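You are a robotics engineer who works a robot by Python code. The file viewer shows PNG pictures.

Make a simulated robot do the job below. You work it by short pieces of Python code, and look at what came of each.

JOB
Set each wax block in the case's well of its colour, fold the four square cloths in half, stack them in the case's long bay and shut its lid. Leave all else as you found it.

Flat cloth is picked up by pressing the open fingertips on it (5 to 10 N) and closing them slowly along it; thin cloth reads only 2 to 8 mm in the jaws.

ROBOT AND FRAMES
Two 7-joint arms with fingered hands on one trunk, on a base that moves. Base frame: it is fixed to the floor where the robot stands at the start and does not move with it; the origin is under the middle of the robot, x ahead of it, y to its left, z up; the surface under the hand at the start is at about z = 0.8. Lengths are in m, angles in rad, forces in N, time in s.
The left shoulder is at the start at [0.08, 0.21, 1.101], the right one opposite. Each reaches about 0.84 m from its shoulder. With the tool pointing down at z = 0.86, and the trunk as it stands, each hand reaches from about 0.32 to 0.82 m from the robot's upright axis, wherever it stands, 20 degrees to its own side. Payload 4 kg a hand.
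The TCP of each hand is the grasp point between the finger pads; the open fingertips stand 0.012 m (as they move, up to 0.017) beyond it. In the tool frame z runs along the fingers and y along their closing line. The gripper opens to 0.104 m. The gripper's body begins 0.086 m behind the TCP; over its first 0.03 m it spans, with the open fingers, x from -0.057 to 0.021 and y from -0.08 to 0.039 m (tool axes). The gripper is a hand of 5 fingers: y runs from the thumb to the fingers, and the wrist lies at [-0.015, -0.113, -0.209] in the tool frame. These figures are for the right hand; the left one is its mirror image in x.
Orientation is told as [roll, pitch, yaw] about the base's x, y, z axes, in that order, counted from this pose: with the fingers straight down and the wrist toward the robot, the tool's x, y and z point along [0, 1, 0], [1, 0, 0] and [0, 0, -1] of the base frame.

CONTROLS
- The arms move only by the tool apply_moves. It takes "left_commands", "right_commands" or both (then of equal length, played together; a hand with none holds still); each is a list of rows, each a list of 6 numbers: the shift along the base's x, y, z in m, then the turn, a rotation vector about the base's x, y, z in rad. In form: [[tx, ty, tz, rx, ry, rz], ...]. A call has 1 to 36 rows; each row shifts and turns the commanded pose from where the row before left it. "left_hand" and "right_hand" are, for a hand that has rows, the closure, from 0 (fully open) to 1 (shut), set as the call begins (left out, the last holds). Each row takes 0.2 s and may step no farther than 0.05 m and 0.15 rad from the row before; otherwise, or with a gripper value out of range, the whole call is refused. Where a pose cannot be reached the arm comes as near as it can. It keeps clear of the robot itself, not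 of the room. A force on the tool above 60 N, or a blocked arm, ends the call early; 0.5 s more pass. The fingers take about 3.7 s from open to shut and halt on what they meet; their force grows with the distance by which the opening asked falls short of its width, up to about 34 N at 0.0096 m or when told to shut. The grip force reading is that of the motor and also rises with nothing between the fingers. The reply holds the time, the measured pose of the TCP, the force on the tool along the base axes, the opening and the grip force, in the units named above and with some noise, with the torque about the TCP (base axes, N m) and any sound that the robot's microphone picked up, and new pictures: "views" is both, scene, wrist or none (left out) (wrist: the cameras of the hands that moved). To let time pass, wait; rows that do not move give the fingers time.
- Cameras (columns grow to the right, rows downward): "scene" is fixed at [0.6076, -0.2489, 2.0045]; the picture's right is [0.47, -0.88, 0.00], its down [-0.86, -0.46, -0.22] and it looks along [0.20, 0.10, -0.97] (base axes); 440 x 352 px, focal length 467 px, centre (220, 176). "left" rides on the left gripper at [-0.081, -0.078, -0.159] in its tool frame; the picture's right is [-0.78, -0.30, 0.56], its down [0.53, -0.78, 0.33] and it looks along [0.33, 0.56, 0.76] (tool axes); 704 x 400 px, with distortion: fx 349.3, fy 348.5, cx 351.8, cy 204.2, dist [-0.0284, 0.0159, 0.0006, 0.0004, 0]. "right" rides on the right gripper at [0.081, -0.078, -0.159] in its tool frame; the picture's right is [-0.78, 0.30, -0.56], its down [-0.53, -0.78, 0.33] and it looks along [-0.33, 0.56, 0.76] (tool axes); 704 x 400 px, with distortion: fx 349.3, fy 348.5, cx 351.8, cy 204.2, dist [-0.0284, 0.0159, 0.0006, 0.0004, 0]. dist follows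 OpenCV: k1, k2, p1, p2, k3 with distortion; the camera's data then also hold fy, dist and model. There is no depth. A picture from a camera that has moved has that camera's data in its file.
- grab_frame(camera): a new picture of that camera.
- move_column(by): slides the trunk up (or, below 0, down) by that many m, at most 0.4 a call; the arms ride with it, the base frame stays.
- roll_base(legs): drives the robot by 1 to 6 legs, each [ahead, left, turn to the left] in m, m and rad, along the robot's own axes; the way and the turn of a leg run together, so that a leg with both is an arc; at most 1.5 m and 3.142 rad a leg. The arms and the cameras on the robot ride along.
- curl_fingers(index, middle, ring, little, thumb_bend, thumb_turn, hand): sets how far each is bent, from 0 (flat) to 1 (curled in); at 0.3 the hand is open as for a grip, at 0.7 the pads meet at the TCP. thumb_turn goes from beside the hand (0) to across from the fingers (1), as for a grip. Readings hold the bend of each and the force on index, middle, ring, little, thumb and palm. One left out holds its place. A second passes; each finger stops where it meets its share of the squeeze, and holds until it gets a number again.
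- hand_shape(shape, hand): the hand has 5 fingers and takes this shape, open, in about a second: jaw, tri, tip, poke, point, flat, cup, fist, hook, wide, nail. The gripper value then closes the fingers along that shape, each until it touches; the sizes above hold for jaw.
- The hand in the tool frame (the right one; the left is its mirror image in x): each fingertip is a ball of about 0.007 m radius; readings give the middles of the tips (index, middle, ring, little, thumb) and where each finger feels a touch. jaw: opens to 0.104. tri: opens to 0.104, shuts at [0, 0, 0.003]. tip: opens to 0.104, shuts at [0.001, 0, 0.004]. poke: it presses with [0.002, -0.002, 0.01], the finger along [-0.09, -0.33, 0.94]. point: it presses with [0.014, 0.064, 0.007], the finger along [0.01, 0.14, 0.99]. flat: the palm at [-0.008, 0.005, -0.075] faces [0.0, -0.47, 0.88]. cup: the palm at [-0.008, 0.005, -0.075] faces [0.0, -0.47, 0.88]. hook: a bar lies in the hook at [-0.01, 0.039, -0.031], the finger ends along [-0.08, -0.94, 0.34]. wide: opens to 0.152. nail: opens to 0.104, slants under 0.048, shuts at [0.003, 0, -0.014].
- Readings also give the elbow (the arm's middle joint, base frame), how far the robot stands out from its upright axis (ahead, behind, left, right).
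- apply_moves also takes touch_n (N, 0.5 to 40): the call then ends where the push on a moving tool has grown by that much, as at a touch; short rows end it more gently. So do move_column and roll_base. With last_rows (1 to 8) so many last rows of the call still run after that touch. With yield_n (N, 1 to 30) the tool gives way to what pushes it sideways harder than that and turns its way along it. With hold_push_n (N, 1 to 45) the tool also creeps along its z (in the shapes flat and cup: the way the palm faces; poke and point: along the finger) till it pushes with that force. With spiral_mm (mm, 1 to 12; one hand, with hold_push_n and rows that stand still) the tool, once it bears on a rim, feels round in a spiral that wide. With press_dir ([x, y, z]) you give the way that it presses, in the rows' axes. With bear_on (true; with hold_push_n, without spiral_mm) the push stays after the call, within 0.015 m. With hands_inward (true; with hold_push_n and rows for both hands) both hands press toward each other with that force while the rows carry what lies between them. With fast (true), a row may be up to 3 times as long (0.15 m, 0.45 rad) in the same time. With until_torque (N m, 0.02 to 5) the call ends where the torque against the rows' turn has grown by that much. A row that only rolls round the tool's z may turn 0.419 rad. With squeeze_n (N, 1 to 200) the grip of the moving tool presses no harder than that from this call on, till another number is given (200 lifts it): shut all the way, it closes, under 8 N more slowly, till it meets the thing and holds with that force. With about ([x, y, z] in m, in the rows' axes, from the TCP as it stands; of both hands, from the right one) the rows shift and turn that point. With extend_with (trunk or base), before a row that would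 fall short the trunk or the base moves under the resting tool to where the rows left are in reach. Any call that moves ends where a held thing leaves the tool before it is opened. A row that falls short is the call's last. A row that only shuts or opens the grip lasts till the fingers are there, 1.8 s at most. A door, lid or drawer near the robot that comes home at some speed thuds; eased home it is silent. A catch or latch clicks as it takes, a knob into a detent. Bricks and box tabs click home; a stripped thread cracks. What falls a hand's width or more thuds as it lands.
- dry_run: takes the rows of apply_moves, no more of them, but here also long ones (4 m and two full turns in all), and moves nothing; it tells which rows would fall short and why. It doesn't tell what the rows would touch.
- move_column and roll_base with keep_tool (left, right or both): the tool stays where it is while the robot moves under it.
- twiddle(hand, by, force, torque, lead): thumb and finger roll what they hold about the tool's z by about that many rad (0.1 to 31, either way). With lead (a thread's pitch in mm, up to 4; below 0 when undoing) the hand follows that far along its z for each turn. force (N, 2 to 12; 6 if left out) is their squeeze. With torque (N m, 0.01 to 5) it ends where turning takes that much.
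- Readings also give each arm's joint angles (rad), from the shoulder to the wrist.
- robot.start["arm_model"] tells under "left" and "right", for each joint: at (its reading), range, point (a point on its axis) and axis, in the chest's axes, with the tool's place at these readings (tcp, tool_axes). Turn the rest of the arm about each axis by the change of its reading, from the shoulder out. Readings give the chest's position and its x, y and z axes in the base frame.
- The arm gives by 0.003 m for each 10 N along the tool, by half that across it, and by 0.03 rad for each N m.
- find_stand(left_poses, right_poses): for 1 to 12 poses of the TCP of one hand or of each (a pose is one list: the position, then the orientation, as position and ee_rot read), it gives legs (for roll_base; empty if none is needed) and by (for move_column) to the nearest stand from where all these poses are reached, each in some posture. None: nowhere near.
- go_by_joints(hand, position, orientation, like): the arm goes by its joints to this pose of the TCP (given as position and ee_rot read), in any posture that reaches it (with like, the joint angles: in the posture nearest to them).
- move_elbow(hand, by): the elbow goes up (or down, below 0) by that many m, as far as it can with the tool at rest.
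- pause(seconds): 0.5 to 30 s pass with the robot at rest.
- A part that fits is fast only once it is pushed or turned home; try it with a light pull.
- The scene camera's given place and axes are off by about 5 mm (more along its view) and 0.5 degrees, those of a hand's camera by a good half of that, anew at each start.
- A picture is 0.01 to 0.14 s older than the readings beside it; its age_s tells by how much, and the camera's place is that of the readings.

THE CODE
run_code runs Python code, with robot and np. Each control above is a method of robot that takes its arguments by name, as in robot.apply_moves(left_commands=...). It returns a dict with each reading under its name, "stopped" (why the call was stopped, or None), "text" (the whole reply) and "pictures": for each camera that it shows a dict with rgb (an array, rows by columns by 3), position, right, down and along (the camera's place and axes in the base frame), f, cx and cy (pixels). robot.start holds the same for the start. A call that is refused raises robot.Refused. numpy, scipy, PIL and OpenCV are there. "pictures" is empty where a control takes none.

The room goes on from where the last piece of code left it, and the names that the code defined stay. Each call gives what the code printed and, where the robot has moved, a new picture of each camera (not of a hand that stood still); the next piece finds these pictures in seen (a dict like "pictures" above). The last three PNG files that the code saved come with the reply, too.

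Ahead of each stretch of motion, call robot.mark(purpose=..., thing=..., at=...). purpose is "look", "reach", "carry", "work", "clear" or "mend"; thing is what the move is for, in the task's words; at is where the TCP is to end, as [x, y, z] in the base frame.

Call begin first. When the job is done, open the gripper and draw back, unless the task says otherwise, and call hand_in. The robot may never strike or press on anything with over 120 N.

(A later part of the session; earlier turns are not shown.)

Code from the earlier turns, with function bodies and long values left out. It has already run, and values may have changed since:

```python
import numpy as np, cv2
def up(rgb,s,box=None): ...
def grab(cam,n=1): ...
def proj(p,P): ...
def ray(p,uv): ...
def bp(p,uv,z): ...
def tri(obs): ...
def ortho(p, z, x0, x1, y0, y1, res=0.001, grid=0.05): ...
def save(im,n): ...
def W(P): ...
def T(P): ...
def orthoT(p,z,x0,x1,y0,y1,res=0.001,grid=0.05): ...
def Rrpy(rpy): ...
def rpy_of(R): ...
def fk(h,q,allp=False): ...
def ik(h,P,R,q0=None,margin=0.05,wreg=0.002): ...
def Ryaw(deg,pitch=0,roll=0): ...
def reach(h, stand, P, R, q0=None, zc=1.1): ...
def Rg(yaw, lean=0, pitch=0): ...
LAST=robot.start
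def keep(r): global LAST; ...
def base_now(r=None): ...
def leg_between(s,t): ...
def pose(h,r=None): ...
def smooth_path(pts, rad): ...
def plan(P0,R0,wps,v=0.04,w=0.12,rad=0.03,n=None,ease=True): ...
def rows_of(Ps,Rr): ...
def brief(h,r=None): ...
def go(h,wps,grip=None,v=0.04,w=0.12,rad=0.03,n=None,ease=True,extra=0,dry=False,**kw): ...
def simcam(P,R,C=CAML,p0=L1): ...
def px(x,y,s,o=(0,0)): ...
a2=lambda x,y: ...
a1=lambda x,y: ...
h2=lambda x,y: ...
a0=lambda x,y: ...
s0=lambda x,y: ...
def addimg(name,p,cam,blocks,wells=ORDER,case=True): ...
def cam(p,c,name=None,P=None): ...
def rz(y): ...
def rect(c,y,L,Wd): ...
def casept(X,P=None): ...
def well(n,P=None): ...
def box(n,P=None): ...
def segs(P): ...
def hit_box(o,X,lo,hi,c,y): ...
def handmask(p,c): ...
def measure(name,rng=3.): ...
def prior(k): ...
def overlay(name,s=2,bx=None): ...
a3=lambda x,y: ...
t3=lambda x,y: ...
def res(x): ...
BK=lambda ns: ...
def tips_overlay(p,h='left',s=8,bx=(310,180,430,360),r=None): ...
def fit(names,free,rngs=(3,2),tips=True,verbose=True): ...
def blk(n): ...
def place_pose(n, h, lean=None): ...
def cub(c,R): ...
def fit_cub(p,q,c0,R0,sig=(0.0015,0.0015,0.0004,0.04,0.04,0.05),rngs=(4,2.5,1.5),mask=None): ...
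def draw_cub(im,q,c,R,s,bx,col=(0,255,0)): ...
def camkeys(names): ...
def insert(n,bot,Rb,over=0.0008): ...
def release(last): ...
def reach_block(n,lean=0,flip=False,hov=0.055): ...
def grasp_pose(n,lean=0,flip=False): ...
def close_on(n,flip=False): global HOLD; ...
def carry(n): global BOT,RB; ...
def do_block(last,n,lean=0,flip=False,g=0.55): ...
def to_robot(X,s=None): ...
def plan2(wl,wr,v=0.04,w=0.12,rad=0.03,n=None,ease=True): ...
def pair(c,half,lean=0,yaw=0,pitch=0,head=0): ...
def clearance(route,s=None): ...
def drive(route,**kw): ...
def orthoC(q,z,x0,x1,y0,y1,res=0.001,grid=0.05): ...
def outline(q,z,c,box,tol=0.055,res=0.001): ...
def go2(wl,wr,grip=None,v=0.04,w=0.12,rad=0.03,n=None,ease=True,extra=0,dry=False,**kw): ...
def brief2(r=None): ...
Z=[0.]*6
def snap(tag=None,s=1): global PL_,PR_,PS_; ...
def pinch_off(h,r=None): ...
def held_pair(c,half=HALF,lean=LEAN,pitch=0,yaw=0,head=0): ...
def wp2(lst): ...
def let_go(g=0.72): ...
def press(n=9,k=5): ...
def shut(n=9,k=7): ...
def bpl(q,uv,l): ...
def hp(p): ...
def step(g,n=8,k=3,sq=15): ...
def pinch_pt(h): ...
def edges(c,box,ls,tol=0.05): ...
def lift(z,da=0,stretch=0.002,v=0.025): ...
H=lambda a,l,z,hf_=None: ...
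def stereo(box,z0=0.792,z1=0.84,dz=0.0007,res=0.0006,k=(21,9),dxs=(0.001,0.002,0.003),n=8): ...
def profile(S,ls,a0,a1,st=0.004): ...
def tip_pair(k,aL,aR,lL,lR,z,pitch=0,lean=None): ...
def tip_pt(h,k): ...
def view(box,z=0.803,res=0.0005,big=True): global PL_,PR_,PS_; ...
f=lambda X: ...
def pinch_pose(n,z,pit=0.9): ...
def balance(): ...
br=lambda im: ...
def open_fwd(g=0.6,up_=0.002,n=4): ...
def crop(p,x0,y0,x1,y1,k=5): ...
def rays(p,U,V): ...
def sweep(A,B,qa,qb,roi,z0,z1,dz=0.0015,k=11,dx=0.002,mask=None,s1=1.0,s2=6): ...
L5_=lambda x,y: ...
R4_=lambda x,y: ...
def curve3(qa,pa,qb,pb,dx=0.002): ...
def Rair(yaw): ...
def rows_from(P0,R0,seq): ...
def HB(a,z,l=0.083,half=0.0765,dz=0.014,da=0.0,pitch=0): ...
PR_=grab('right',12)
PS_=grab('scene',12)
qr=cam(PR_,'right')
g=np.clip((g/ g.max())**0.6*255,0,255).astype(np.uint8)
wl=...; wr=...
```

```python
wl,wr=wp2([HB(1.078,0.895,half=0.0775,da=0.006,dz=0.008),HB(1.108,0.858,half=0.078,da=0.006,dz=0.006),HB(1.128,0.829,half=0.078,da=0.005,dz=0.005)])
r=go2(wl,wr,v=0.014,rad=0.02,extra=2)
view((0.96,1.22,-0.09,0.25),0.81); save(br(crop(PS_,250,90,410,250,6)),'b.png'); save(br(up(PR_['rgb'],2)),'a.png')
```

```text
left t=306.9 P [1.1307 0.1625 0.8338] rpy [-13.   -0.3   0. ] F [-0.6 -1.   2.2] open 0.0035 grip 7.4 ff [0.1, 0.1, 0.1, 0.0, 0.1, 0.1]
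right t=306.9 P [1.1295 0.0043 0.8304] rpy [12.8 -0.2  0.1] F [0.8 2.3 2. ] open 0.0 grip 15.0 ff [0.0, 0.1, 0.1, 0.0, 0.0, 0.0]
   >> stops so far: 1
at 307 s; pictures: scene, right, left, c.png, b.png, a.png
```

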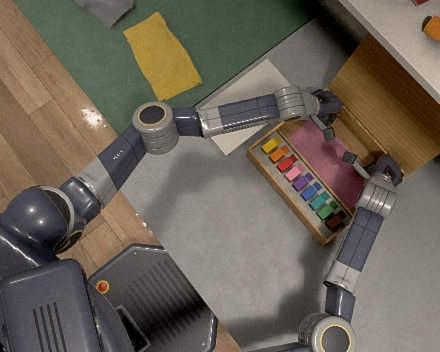

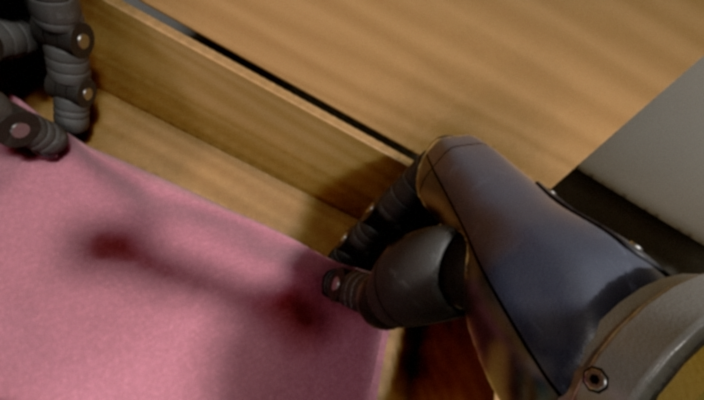

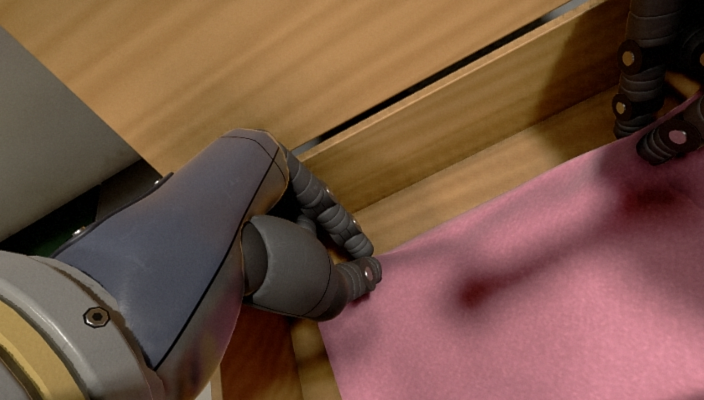

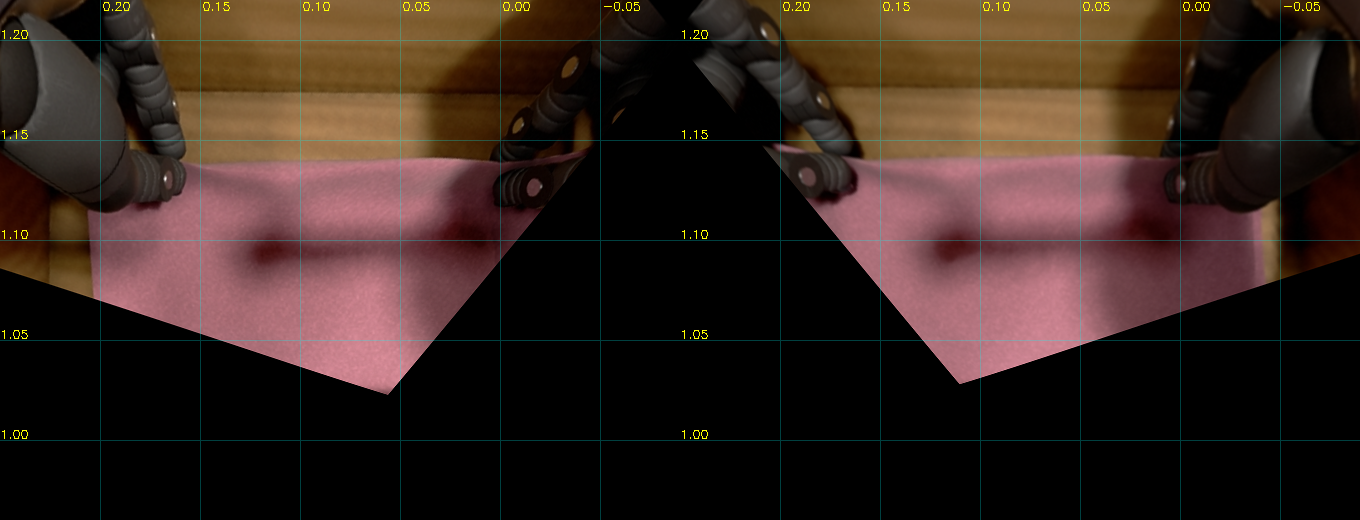

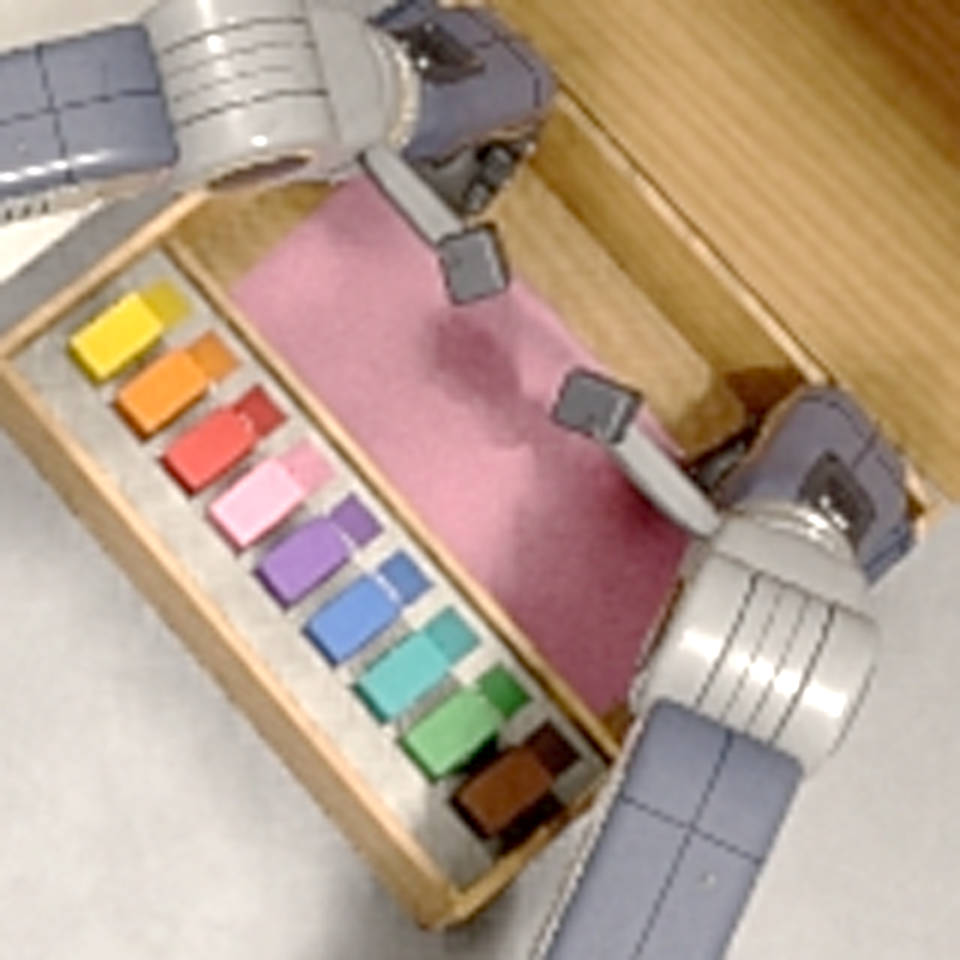

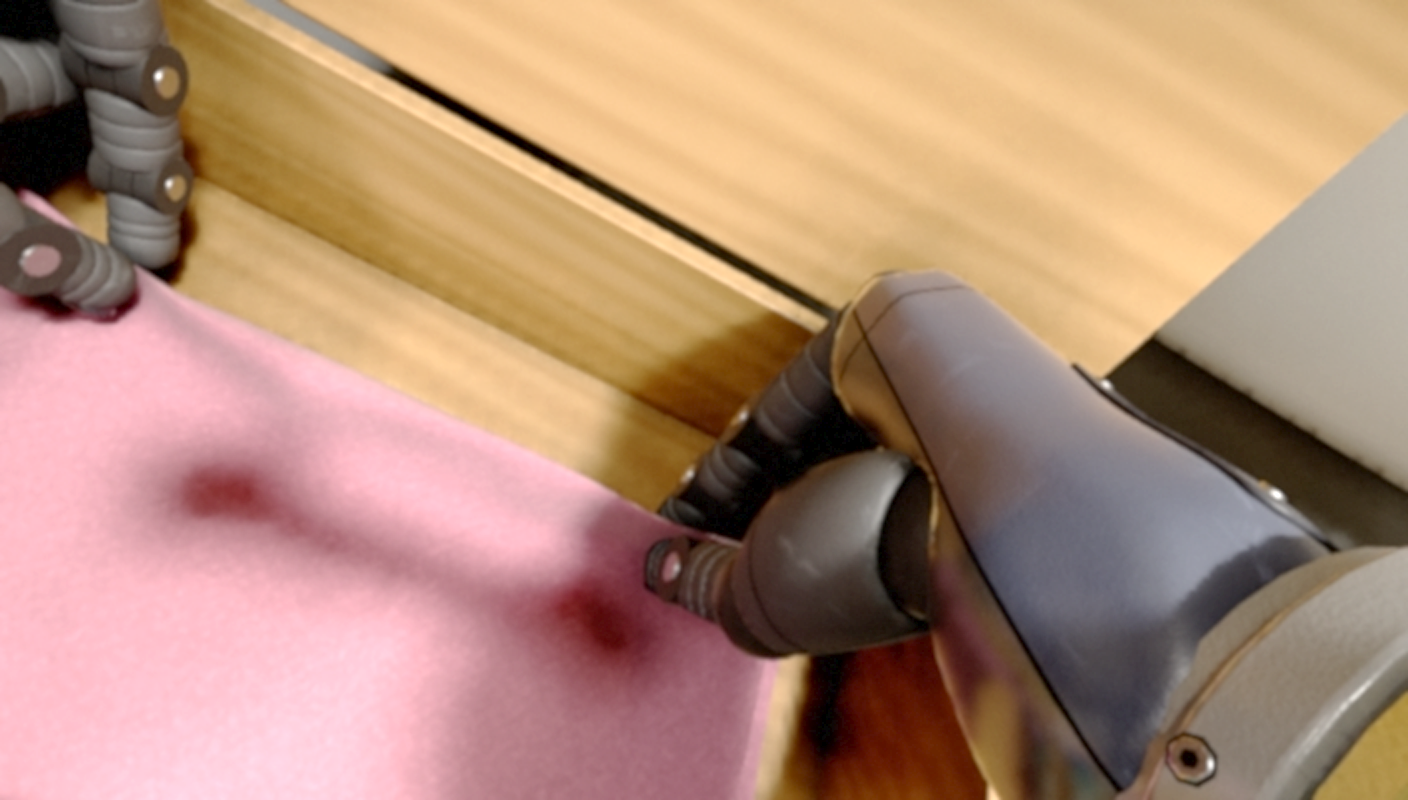

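```python
robot.mark(purpose="clear",thing="pink cloth",at=W(np.array([1.06,0.16,1.0])).tolist())
r=keep(robot.apply_moves(left_commands=[Z]*4,right_commands=[Z]*4,left_hand=0.8,right_hand=0.8)); brief2()
wl,wr=wp2([pair([1.131,0.083,0.885],0.079,13),pair([1.10,0.083,0.96],0.08,13),pair([1.06,0.083,0.99],0.08,13)])
r=go2(wl,wr,v=0.025,rad=0.03,extra=1)
view((0.98,1.2,-0.09,0.25),0.812); save(br(crop(PS_,250,90,410,250,6)),'b.png')
```

```text
left t=308.5 P [1.1307 0.1625 0.8337] rpy [-13.   -0.3   0.1] F [-0.7 -1.4  2. ] open 0.0189 grip 0.2 ff [0.0, 0.0, 0.0, 0.2, 0.1, 0.1]
right t=308.5 P [1.1295 0.004  0.8303] rpy [12.8 -0.2  0. ] F [0.9 2.2 2.1] open 0.0214 grip 0.1 ff [0.0, 0.0, 0.1, 0.1, 0.1, 0.0]
   >> stops so far: 1
left t=310.7 P [1.0601 0.1633 0.9901] rpy [-13.4  -0.1   0.1] F [-0.3 -1.3 -0.4] open 0.0189 grip 0.1 ff [0.0, 0.1, 0.0, 0.0, 0.0, 0.0]
right t=310.7 P [1.0597 0.002  0.9899] rpy [13.1  0.  -0.2] F [3.3 2.3 0. ] open 0.0214 grip 0.1 ff [0.0, 0.1, 0.0, 0.0, 0.0, 0.0]
   >> stops so far: 1
at 311 s; pictures: scene, right, left, a.png, c.png, b.png
```

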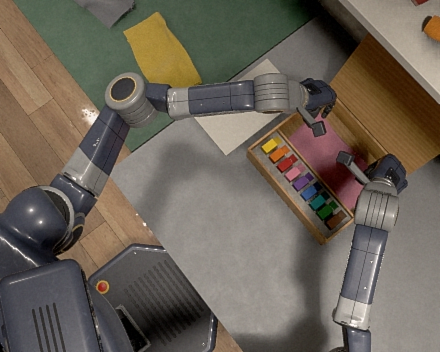

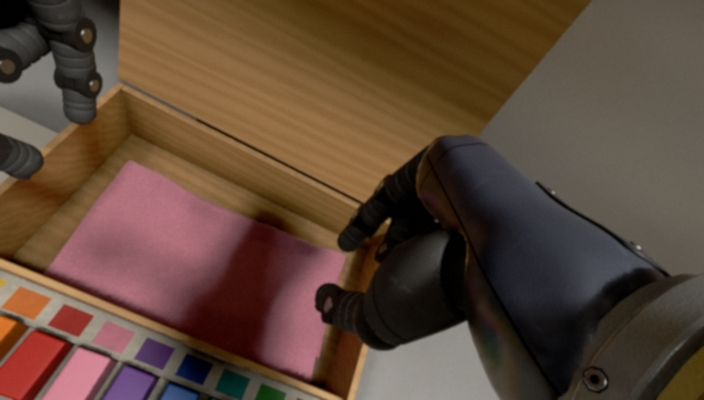

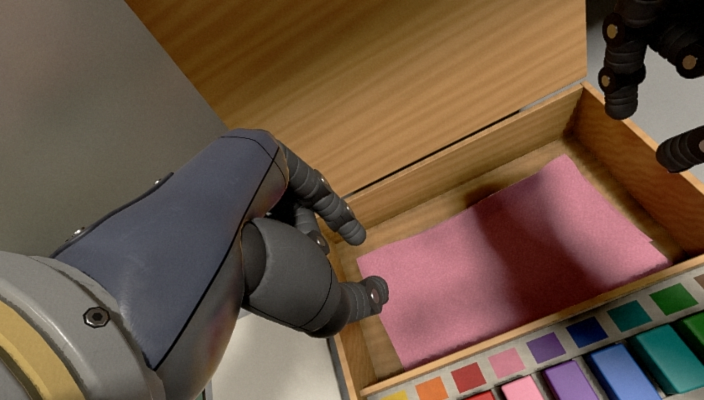

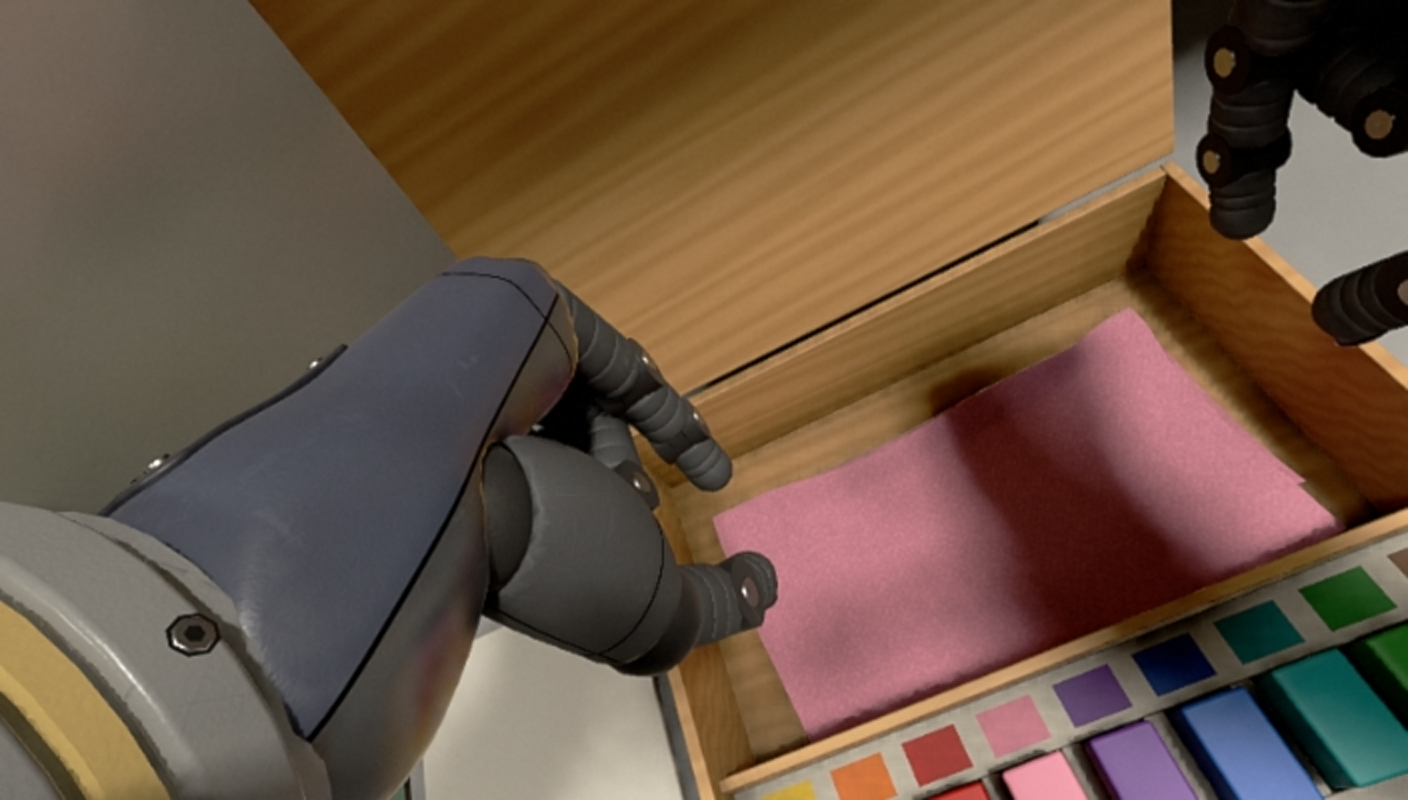

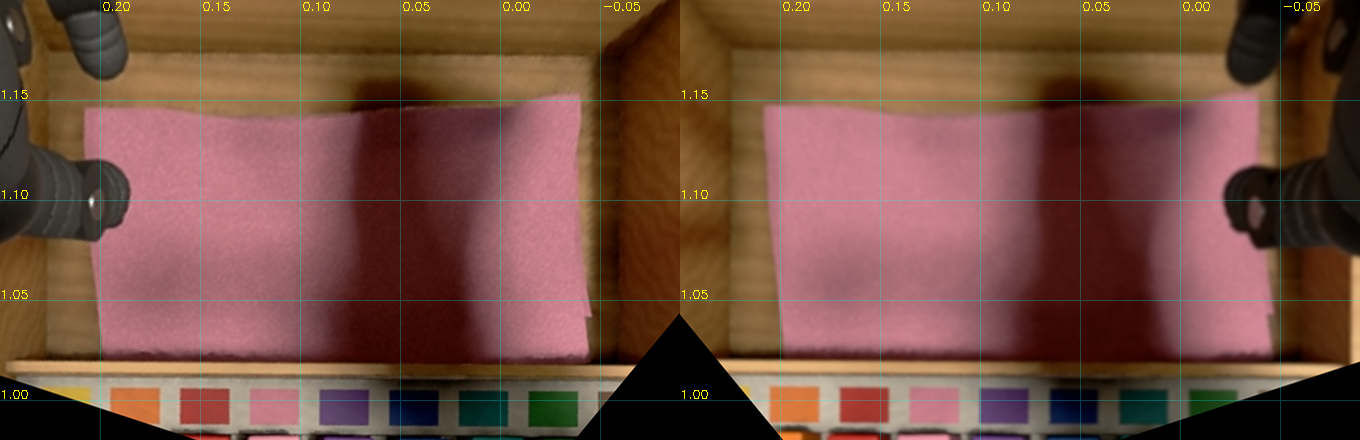

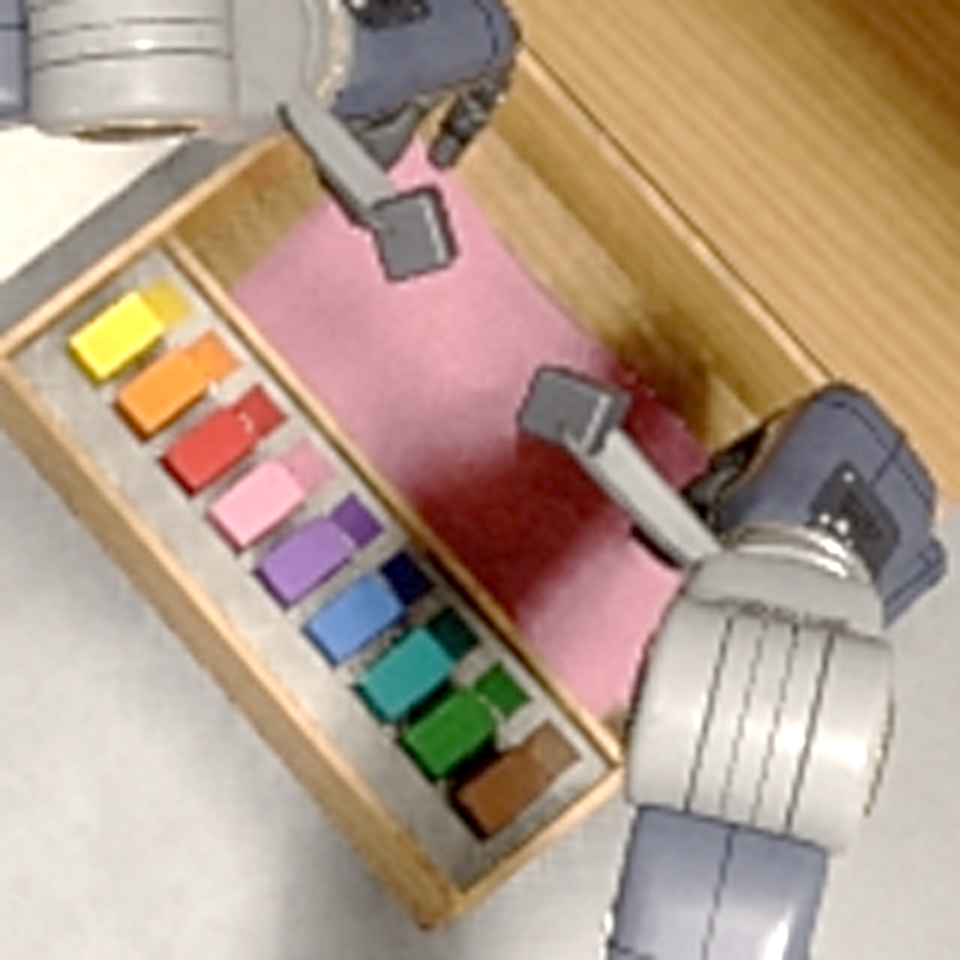

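```python
S=stereo((1.0,1.17,-0.06,0.22),0.795,0.835,k=(21,13),n=16)
profile(S,[0.19,0.16,0.13,0.10,0.07,0.04,0.01,-0.015,-0.035],1.02,1.165,0.006)
save(up(S[4],1),'a.png'); save(up(np.vstack([S[4][:,:S[4].shape[1]//2],S[4][:,S[4].shape[1]//2:]]),2),'a.png')
PL_=grab('left',16); PR_=grab('right',16)
save(br(np.hstack([crop(PL_,610,205,690,285,8),crop(PR_,275,320,355,400,8)])),'b.png')
```

```text
stereo (np.float32(0.85384744), 0.001)
a    1020 1026 1032 1038 1044 1050 1056 1062 1068 1074 1080 1086 1092 1098 1104 1110 1116 1122 1128 1134 1140 1146 1152 1158 1164
0.19   23   11   13   18   21   13   11    9   10   11   11    6    .    .    .    .   35   35   38   29   15    8   12    2    2
0.16   32    6   11   10   11    .   15   13   11    9   13    9    8   10    9   10   11   11   15   16   17   13    9   -1    9
0.13   30   -2    7    9    8   10   11   10   11   10   10   12   11   11    9    9    8   11   13   19   15   18   10    6    4
0.10   32   -2    5    6    .    9    4    .    .   10   34    9    8    9   11    7    4   10   38   18   16   12    5    6    2
0.07   37   -2    6    4   10    6    .    4   13   11    6    6    8    6    4    5    6    1   -1   10   16   13    9    2   -1
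0.04   37   -2    9    .   10    9    9    9    9    7    7    6    2   12    8    4    4    7    8   29   38   27   16    4   22
0.01   11   -2   16    6   -1    0   13   29    8    8    6    8    8    4   11   11   11   10   35   26   15    3   38   29   18
-0.01   25   21    6   10   11   11    9    9    9    9    6    2    .    6   13   16    4   14   11   38   22   18   11    6   -2
-0.04    9    5    9   15   16   18   16   16   13    .    .   34   27    9    .    .   23   10   17   19   23   20    4   -2    .
at 311 s; pictures: a.png, b.png
```

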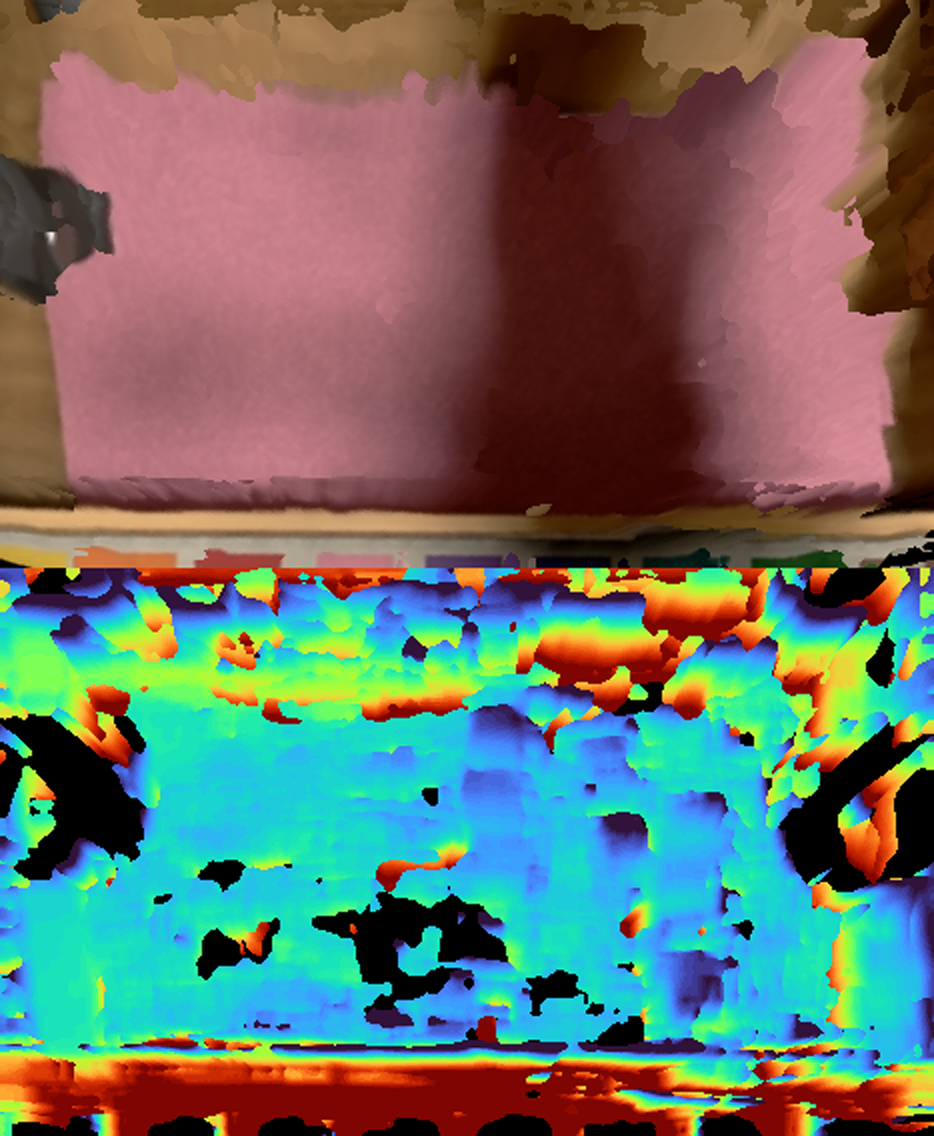

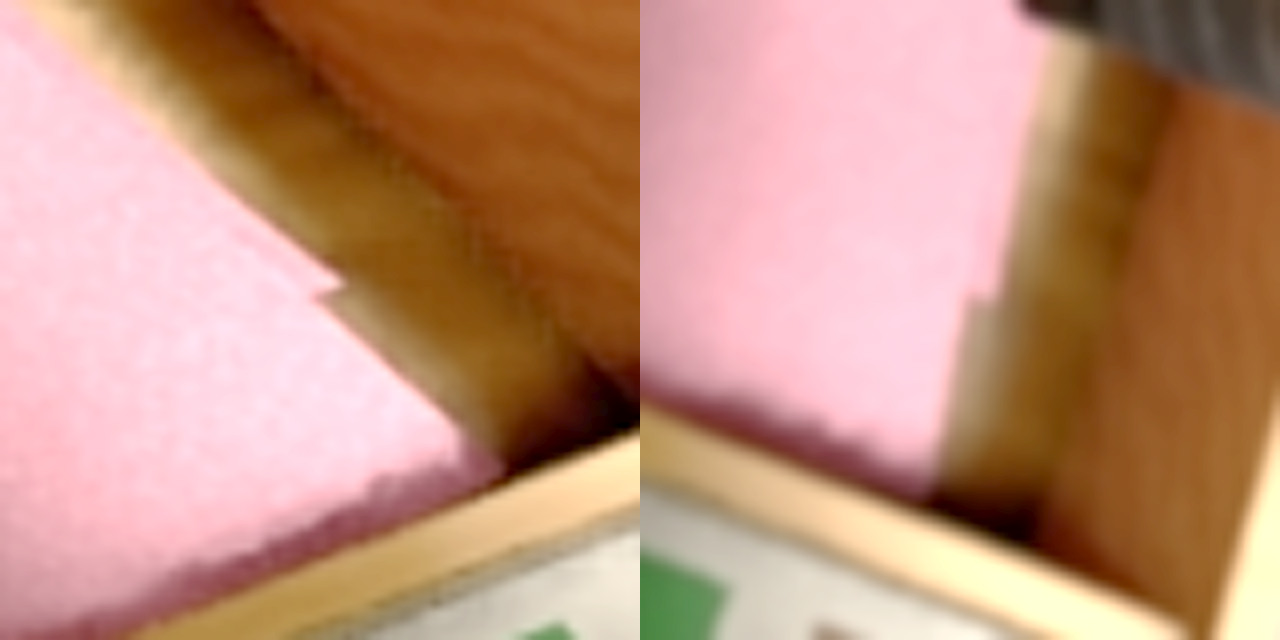

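```python
robot.mark(purpose="work",thing="pink cloth (even the fold)",at=W(np.array([1.115,0.158,0.82])).tolist())
TP=lambda a,z,pit=8,k=0,hf_=0.075,l=0.082: tip_pair(k,a,a+0.003,l+hf_,l-hf_,z,pit,13)
wl,wr=wp2([TP(1.105,0.90),TP(1.108,0.828)])
r=go2(wl,wr,v=0.03,rad=0.03,extra=1)
T0={h:(T(LAST[h+'_ft_force']),T(LAST[h+'_ft_torque'])) for h in('left','right')}
r=keep(robot.apply_moves(left_commands=[[0,0,-0.003,0,0,0]]*6,right_commands=[[0,0,-0.003,0,0,0]]*6,touch_n=5)); brief2(); balance()
view((0.98,1.2,-0.09,0.25),0.808)
```

```text
left t=312.7 P [1.0904 0.1584 0.8343] rpy [-12.9   8.1  -1.9] F [-0.4 -1.3 -1.1] open 0.0189 grip 0.0 ff [0.1, 0.1, 0.0, 0.0, 0.0, 0.0]
right t=312.7 P [1.0927 0.0063 0.833 ] rpy [13.   7.9  2. ] F [2.5 1.5 1.3] open 0.0214 grip 0.1 ff [0.0, 0.0, 0.0, 0.0, 0.0, 0.0]
   >> stops so far: 1
left t=314.1 P [1.0906 0.1581 0.825 ] rpy [-12.9   8.1  -1.9] F [-0.3 -1.3  2.9] open 0.0189 grip 0.1 ff [0.0, 0.0, 0.1, 0.0, 0.0, 0.0]
right t=314.1 P [1.0932 0.0055 0.8247] rpy [13.   7.9  2. ] F [ 2.6  1.6 -0.1] open 0.0214 grip 0.1 ff [0.0, 0.1, 0.0, 0.1, 0.0, 0.0]
   >> stops so far: 1
   >> stopped in row 5 (left hand): the force on the tool changed by as much as was asked; the commanded pose now lies on the row's line, as far along as the tool got
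left dF [ 0.1 -0.1  4. ] dT [0.21 0.15 0.07] tips z 0.8185 0.8253
right dF [ 0.1  0.1 -1.4] dT [-0.13  0.15 -0.22] tips z 0.8191 0.8243
at 314 s; pictures: scene, right, left, a.png, c.png
```

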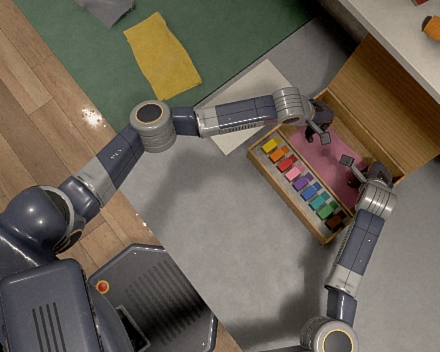

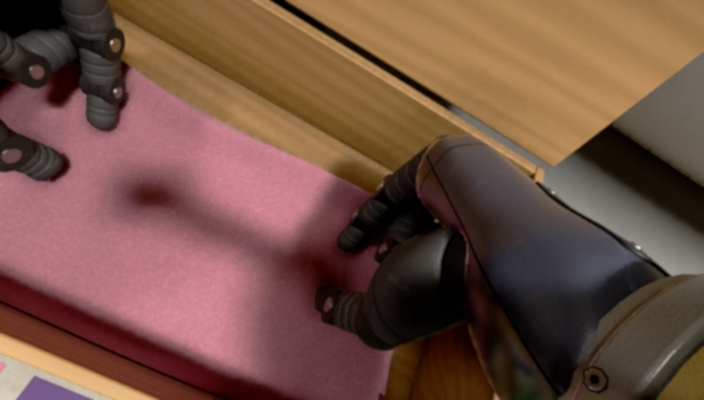

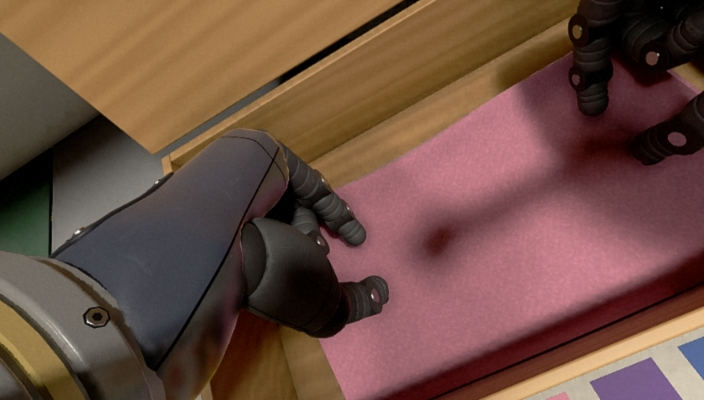

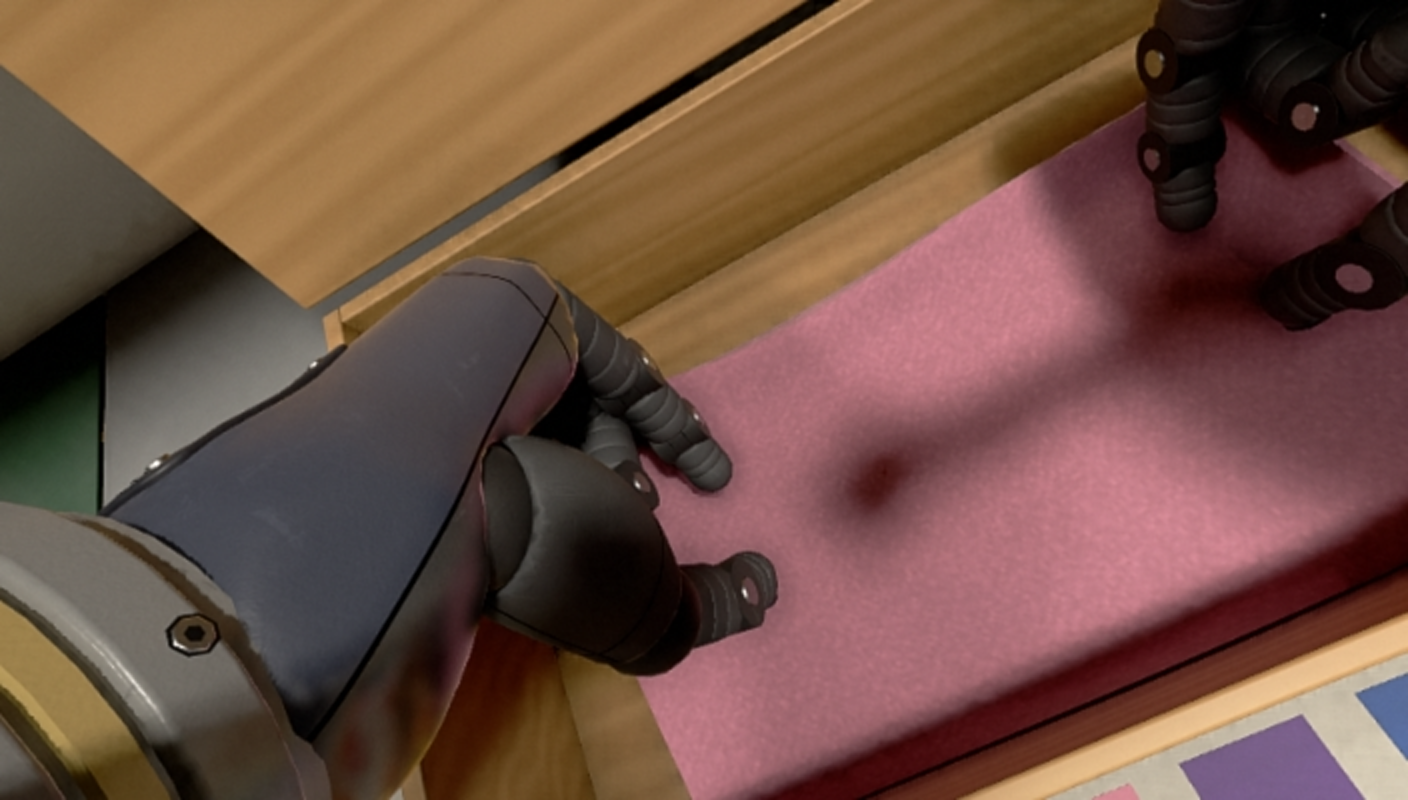

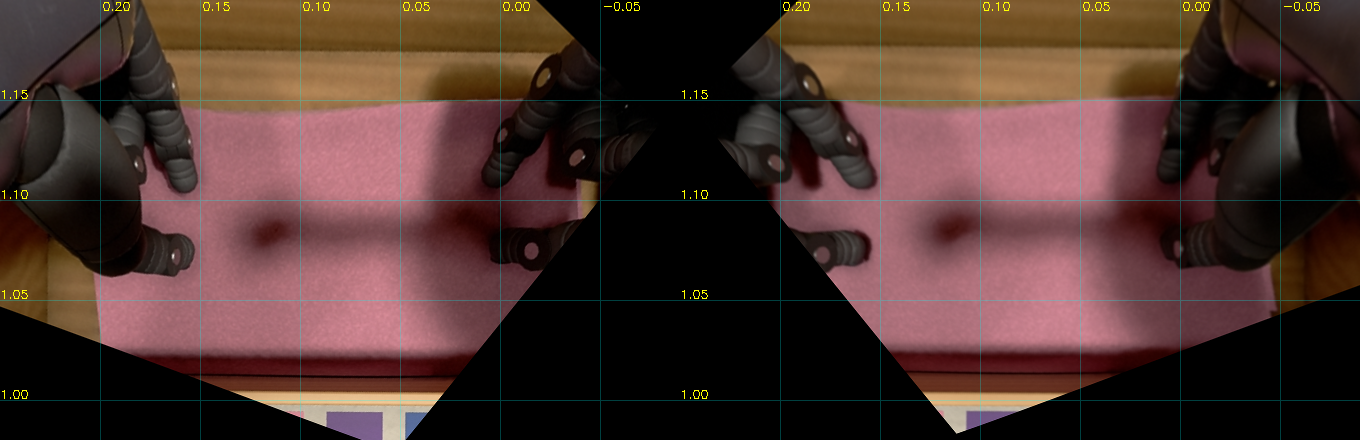

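```python
T0={h:(T(LAST[h+'_ft_force']),T(LAST[h+'_ft_torque'])) for h in('left','right')}
(PLh,_),(PRh,_)=pose('left'),pose('right'); zl,zr=tip_pt('left',0)[2],tip_pt('right',0)[2]
go2([(PLh+[0,0,0.8152-zl],None)],[(PRh+[0,0,0.8152-zr],None)],n=2,ease=False,extra=2); balance()
```

```text
left t=315.1 P [1.0905 0.1586 0.8222] rpy [-12.9   8.1  -1.9] F [ 2.4 -0.4  1.5] open 0.0189 grip 0.1 ff [0.0, 0.1, 0.0, 0.1, 0.1, 0.0]
right t=315.1 P [1.093  0.0056 0.8211] rpy [13.1  7.9  2. ] F [ 2.6  2.2 -0.2] open 0.0214 grip 0.1 ff [0.1, 0.0, 0.0, 0.0, 0.1, 0.0]
   >> stops so far: 1
left dF [ 2.7  0.9 -1.4] dT [-0.11  0.32 -0.15] tips z 0.8157 0.8225
right dF [-0.   0.5 -0.1] dT [ 0.07 -0.03  0.05] tips z 0.8155 0.8207
at 315 s; pictures: scene, right
```

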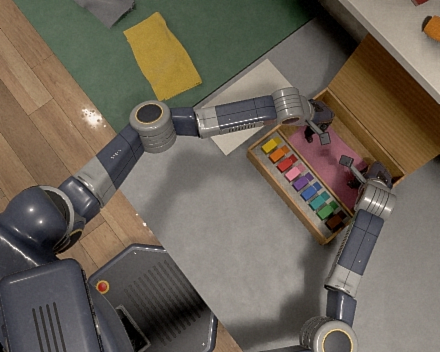

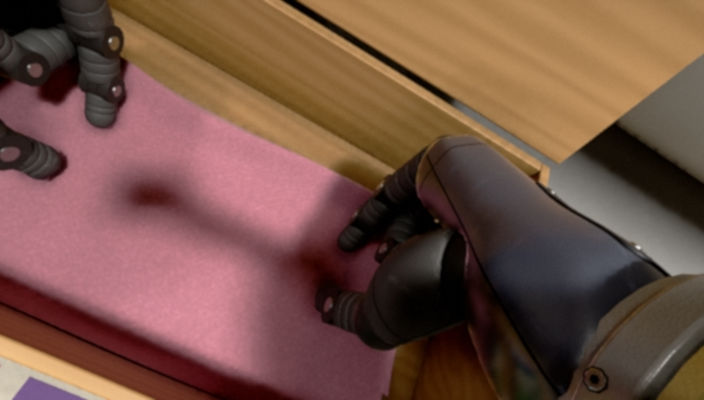

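```python
r=keep(robot.apply_moves(left_commands=[[0,0,-0.002,0,0,0],Z,Z],right_commands=[[0,0,-0.002,0,0,0],Z,Z])); brief2(); balance(); print(LAST['left_fingertips'][0],LAST['right_fingertips'][0])
```

```text
left t=316.2 P [1.0905 0.1581 0.8204] rpy [-12.9   8.1  -1.8] F [ 2.9 -1.2  1.7] open 0.0214 grip 0.0 ff [0.1, 0.0, 0.0, 0.0, 0.0, 0.0]
right t=316.2 P [1.0933 0.0054 0.8199] rpy [13.1  7.8  2. ] F [2.6 2.6 1.7] open 0.0214 grip 0.1 ff [0.0, 0.0, 0.1, 0.0, 0.1, 0.0]
   >> stops so far: 1
left dF [ 3.2  0.2 -1.2] dT [-0.01  0.36 -0.19] tips z 0.8139 0.8207
right dF [0.  1.  1.8] dT [ 0.01 -0.15 -0.03] tips z 0.8134 0.8194
[-0.0002, 0.0167, 0.0044] [0.0001, 0.017, 0.0044]
at 316 s; pictures: scene
```

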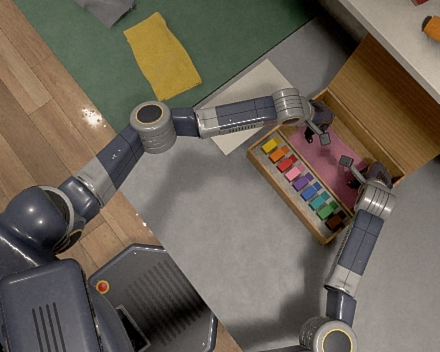

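```python
r=keep(robot.apply_moves(left_commands=[[0,0,-0.0015,0,0,0],Z,Z,Z],right_commands=[[0,0,-0.001,0,0,0],Z,Z,Z],hold_push_n=3.5,press_dir=[0,0,-1])); brief2(); balance(); print(LAST['left_fingertips'][0],LAST['right_fingertips'][0])
view((0.98,1.2,-0.09,0.25),0.806)
```

```text
left t=317.6 P [1.0908 0.1583 0.8203] rpy [-12.9   8.   -1.9] F [ 2.2 -1.7  3.4] open 0.0208 grip 0.1 ff [0.1, 0.0, 0.0, 0.1, 0.1, 0.1]
right t=317.6 P [1.0937 0.0058 0.82  ] rpy [13.1  7.6  2. ] F [2.8 2.3 4.9] open 0.0182 grip 0.1 ff [0.1, 0.1, 0.0, 0.1, 0.0, 0.1]
   >> stops so far: 1
left dF [ 2.5 -0.3  0.5] dT [ 0.1   0.31 -0.11] tips z 0.8138 0.8206
right dF [0.3 0.7 5. ] dT [-0.   -0.23 -0.11] tips z 0.8142 0.8195
[-0.0002, 0.0167, 0.0044] [-0.0004, 0.016, 0.0037]
at 318 s; pictures: scene, right, a.png, c.png
```

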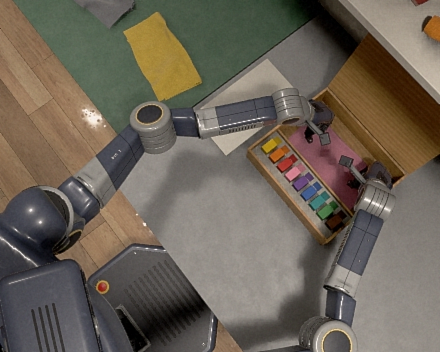

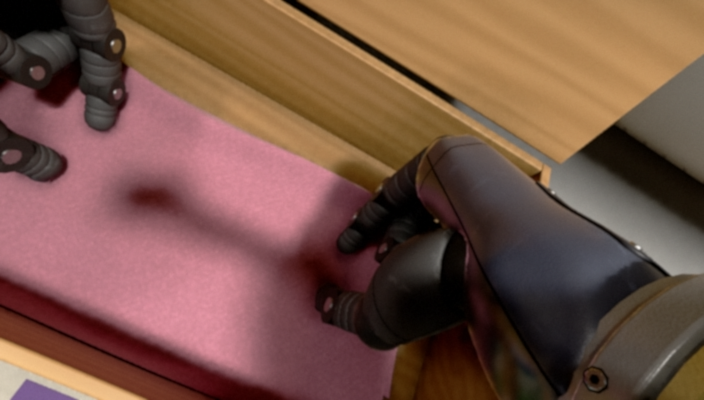

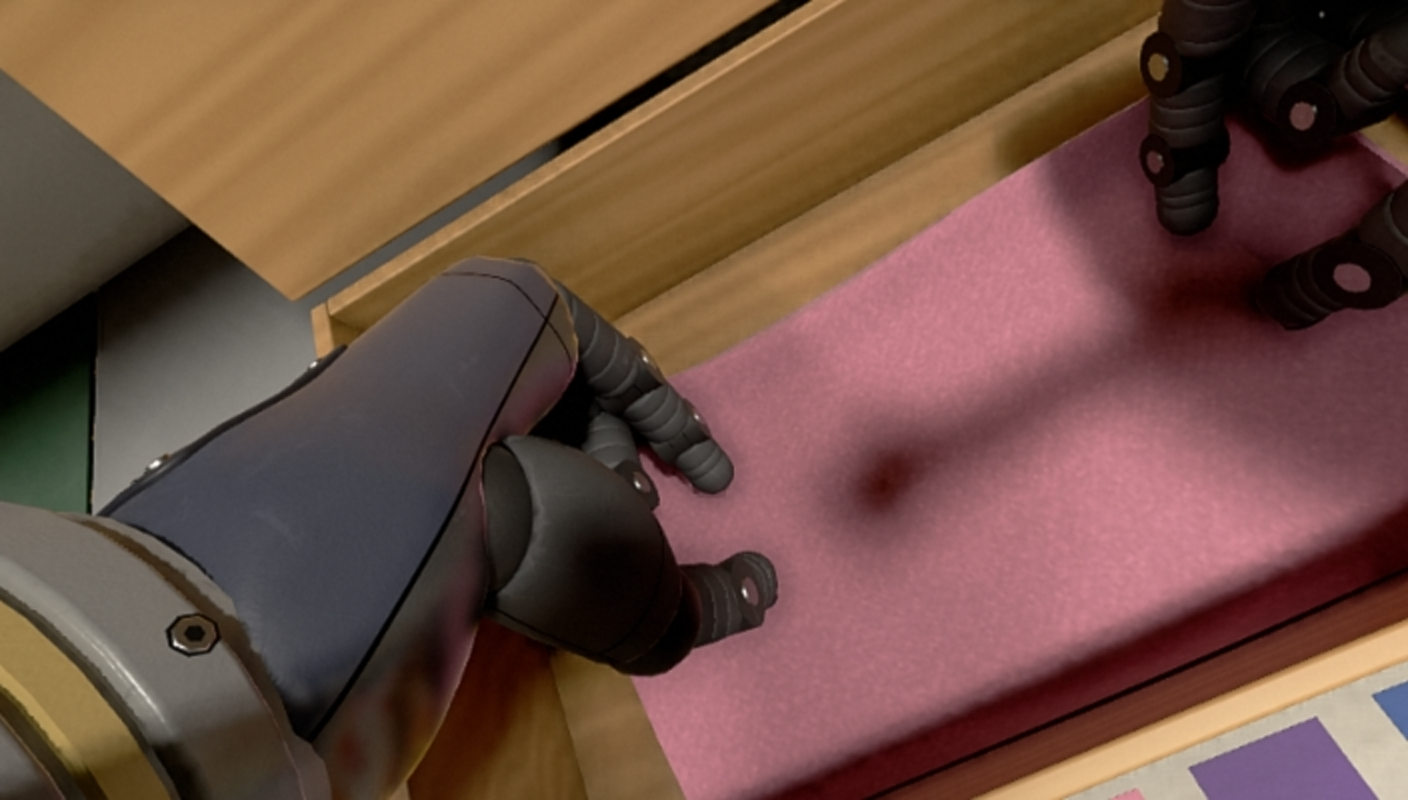

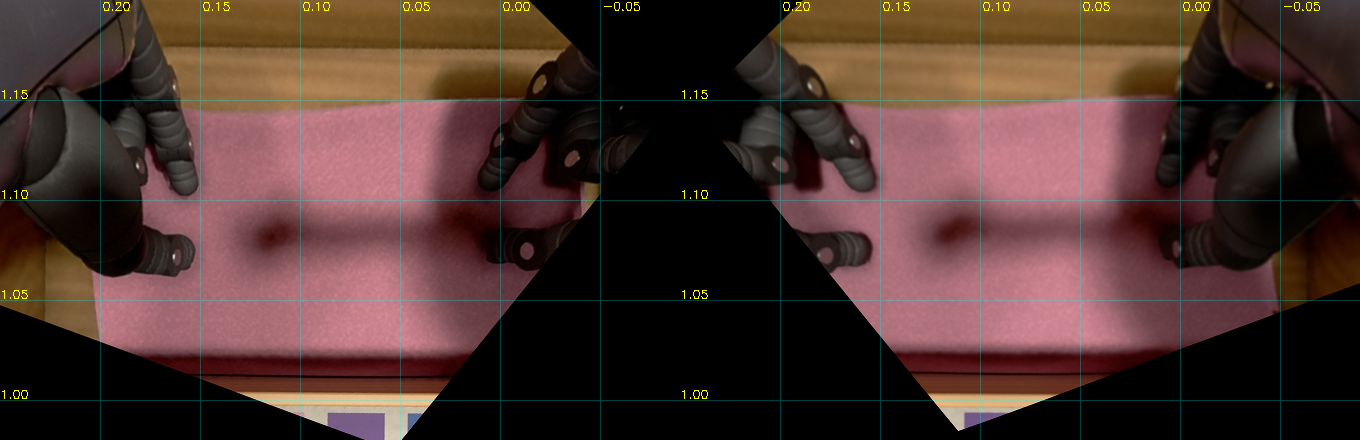

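```python
row=W(np.array([0.0044,0,0])).tolist()+[0,0,0]
r=keep(robot.apply_moves(left_commands=[row]*5+[Z],right_commands=[row]*5+[Z])); brief2(); balance()
view((0.98,1.2,-0.09,0.25),0.806); save(br(up(PR_['rgb'],2)),'b.png')
```

```text
left t=319.3 P [1.1124 0.1583 0.8205] rpy [-12.9   8.   -1.9] F [-0.5 -3.1  3.8] open 0.0211 grip 0.0 ff [0.0, 0.1, 0.0, 0.0, 0.0, 0.0]
right t=319.3 P [1.1152 0.0065 0.8201] rpy [13.1  7.7  2. ] F [-0.4  2.3  4.7] open 0.0195 grip 0.1 ff [0.1, 0.0, 0.0, 0.0, 0.1, 0.1]
   >> stops so far: 1
left dF [-0.2 -1.7  0.9] dT [0.23 0.03 0.11] tips z 0.8137 0.8208
right dF [-3.   0.7  4.8] dT [-0.05 -0.23 -0.16] tips z 0.814 0.8196
at 319 s; pictures: scene, right, left, a.png, c.png, b.png
```

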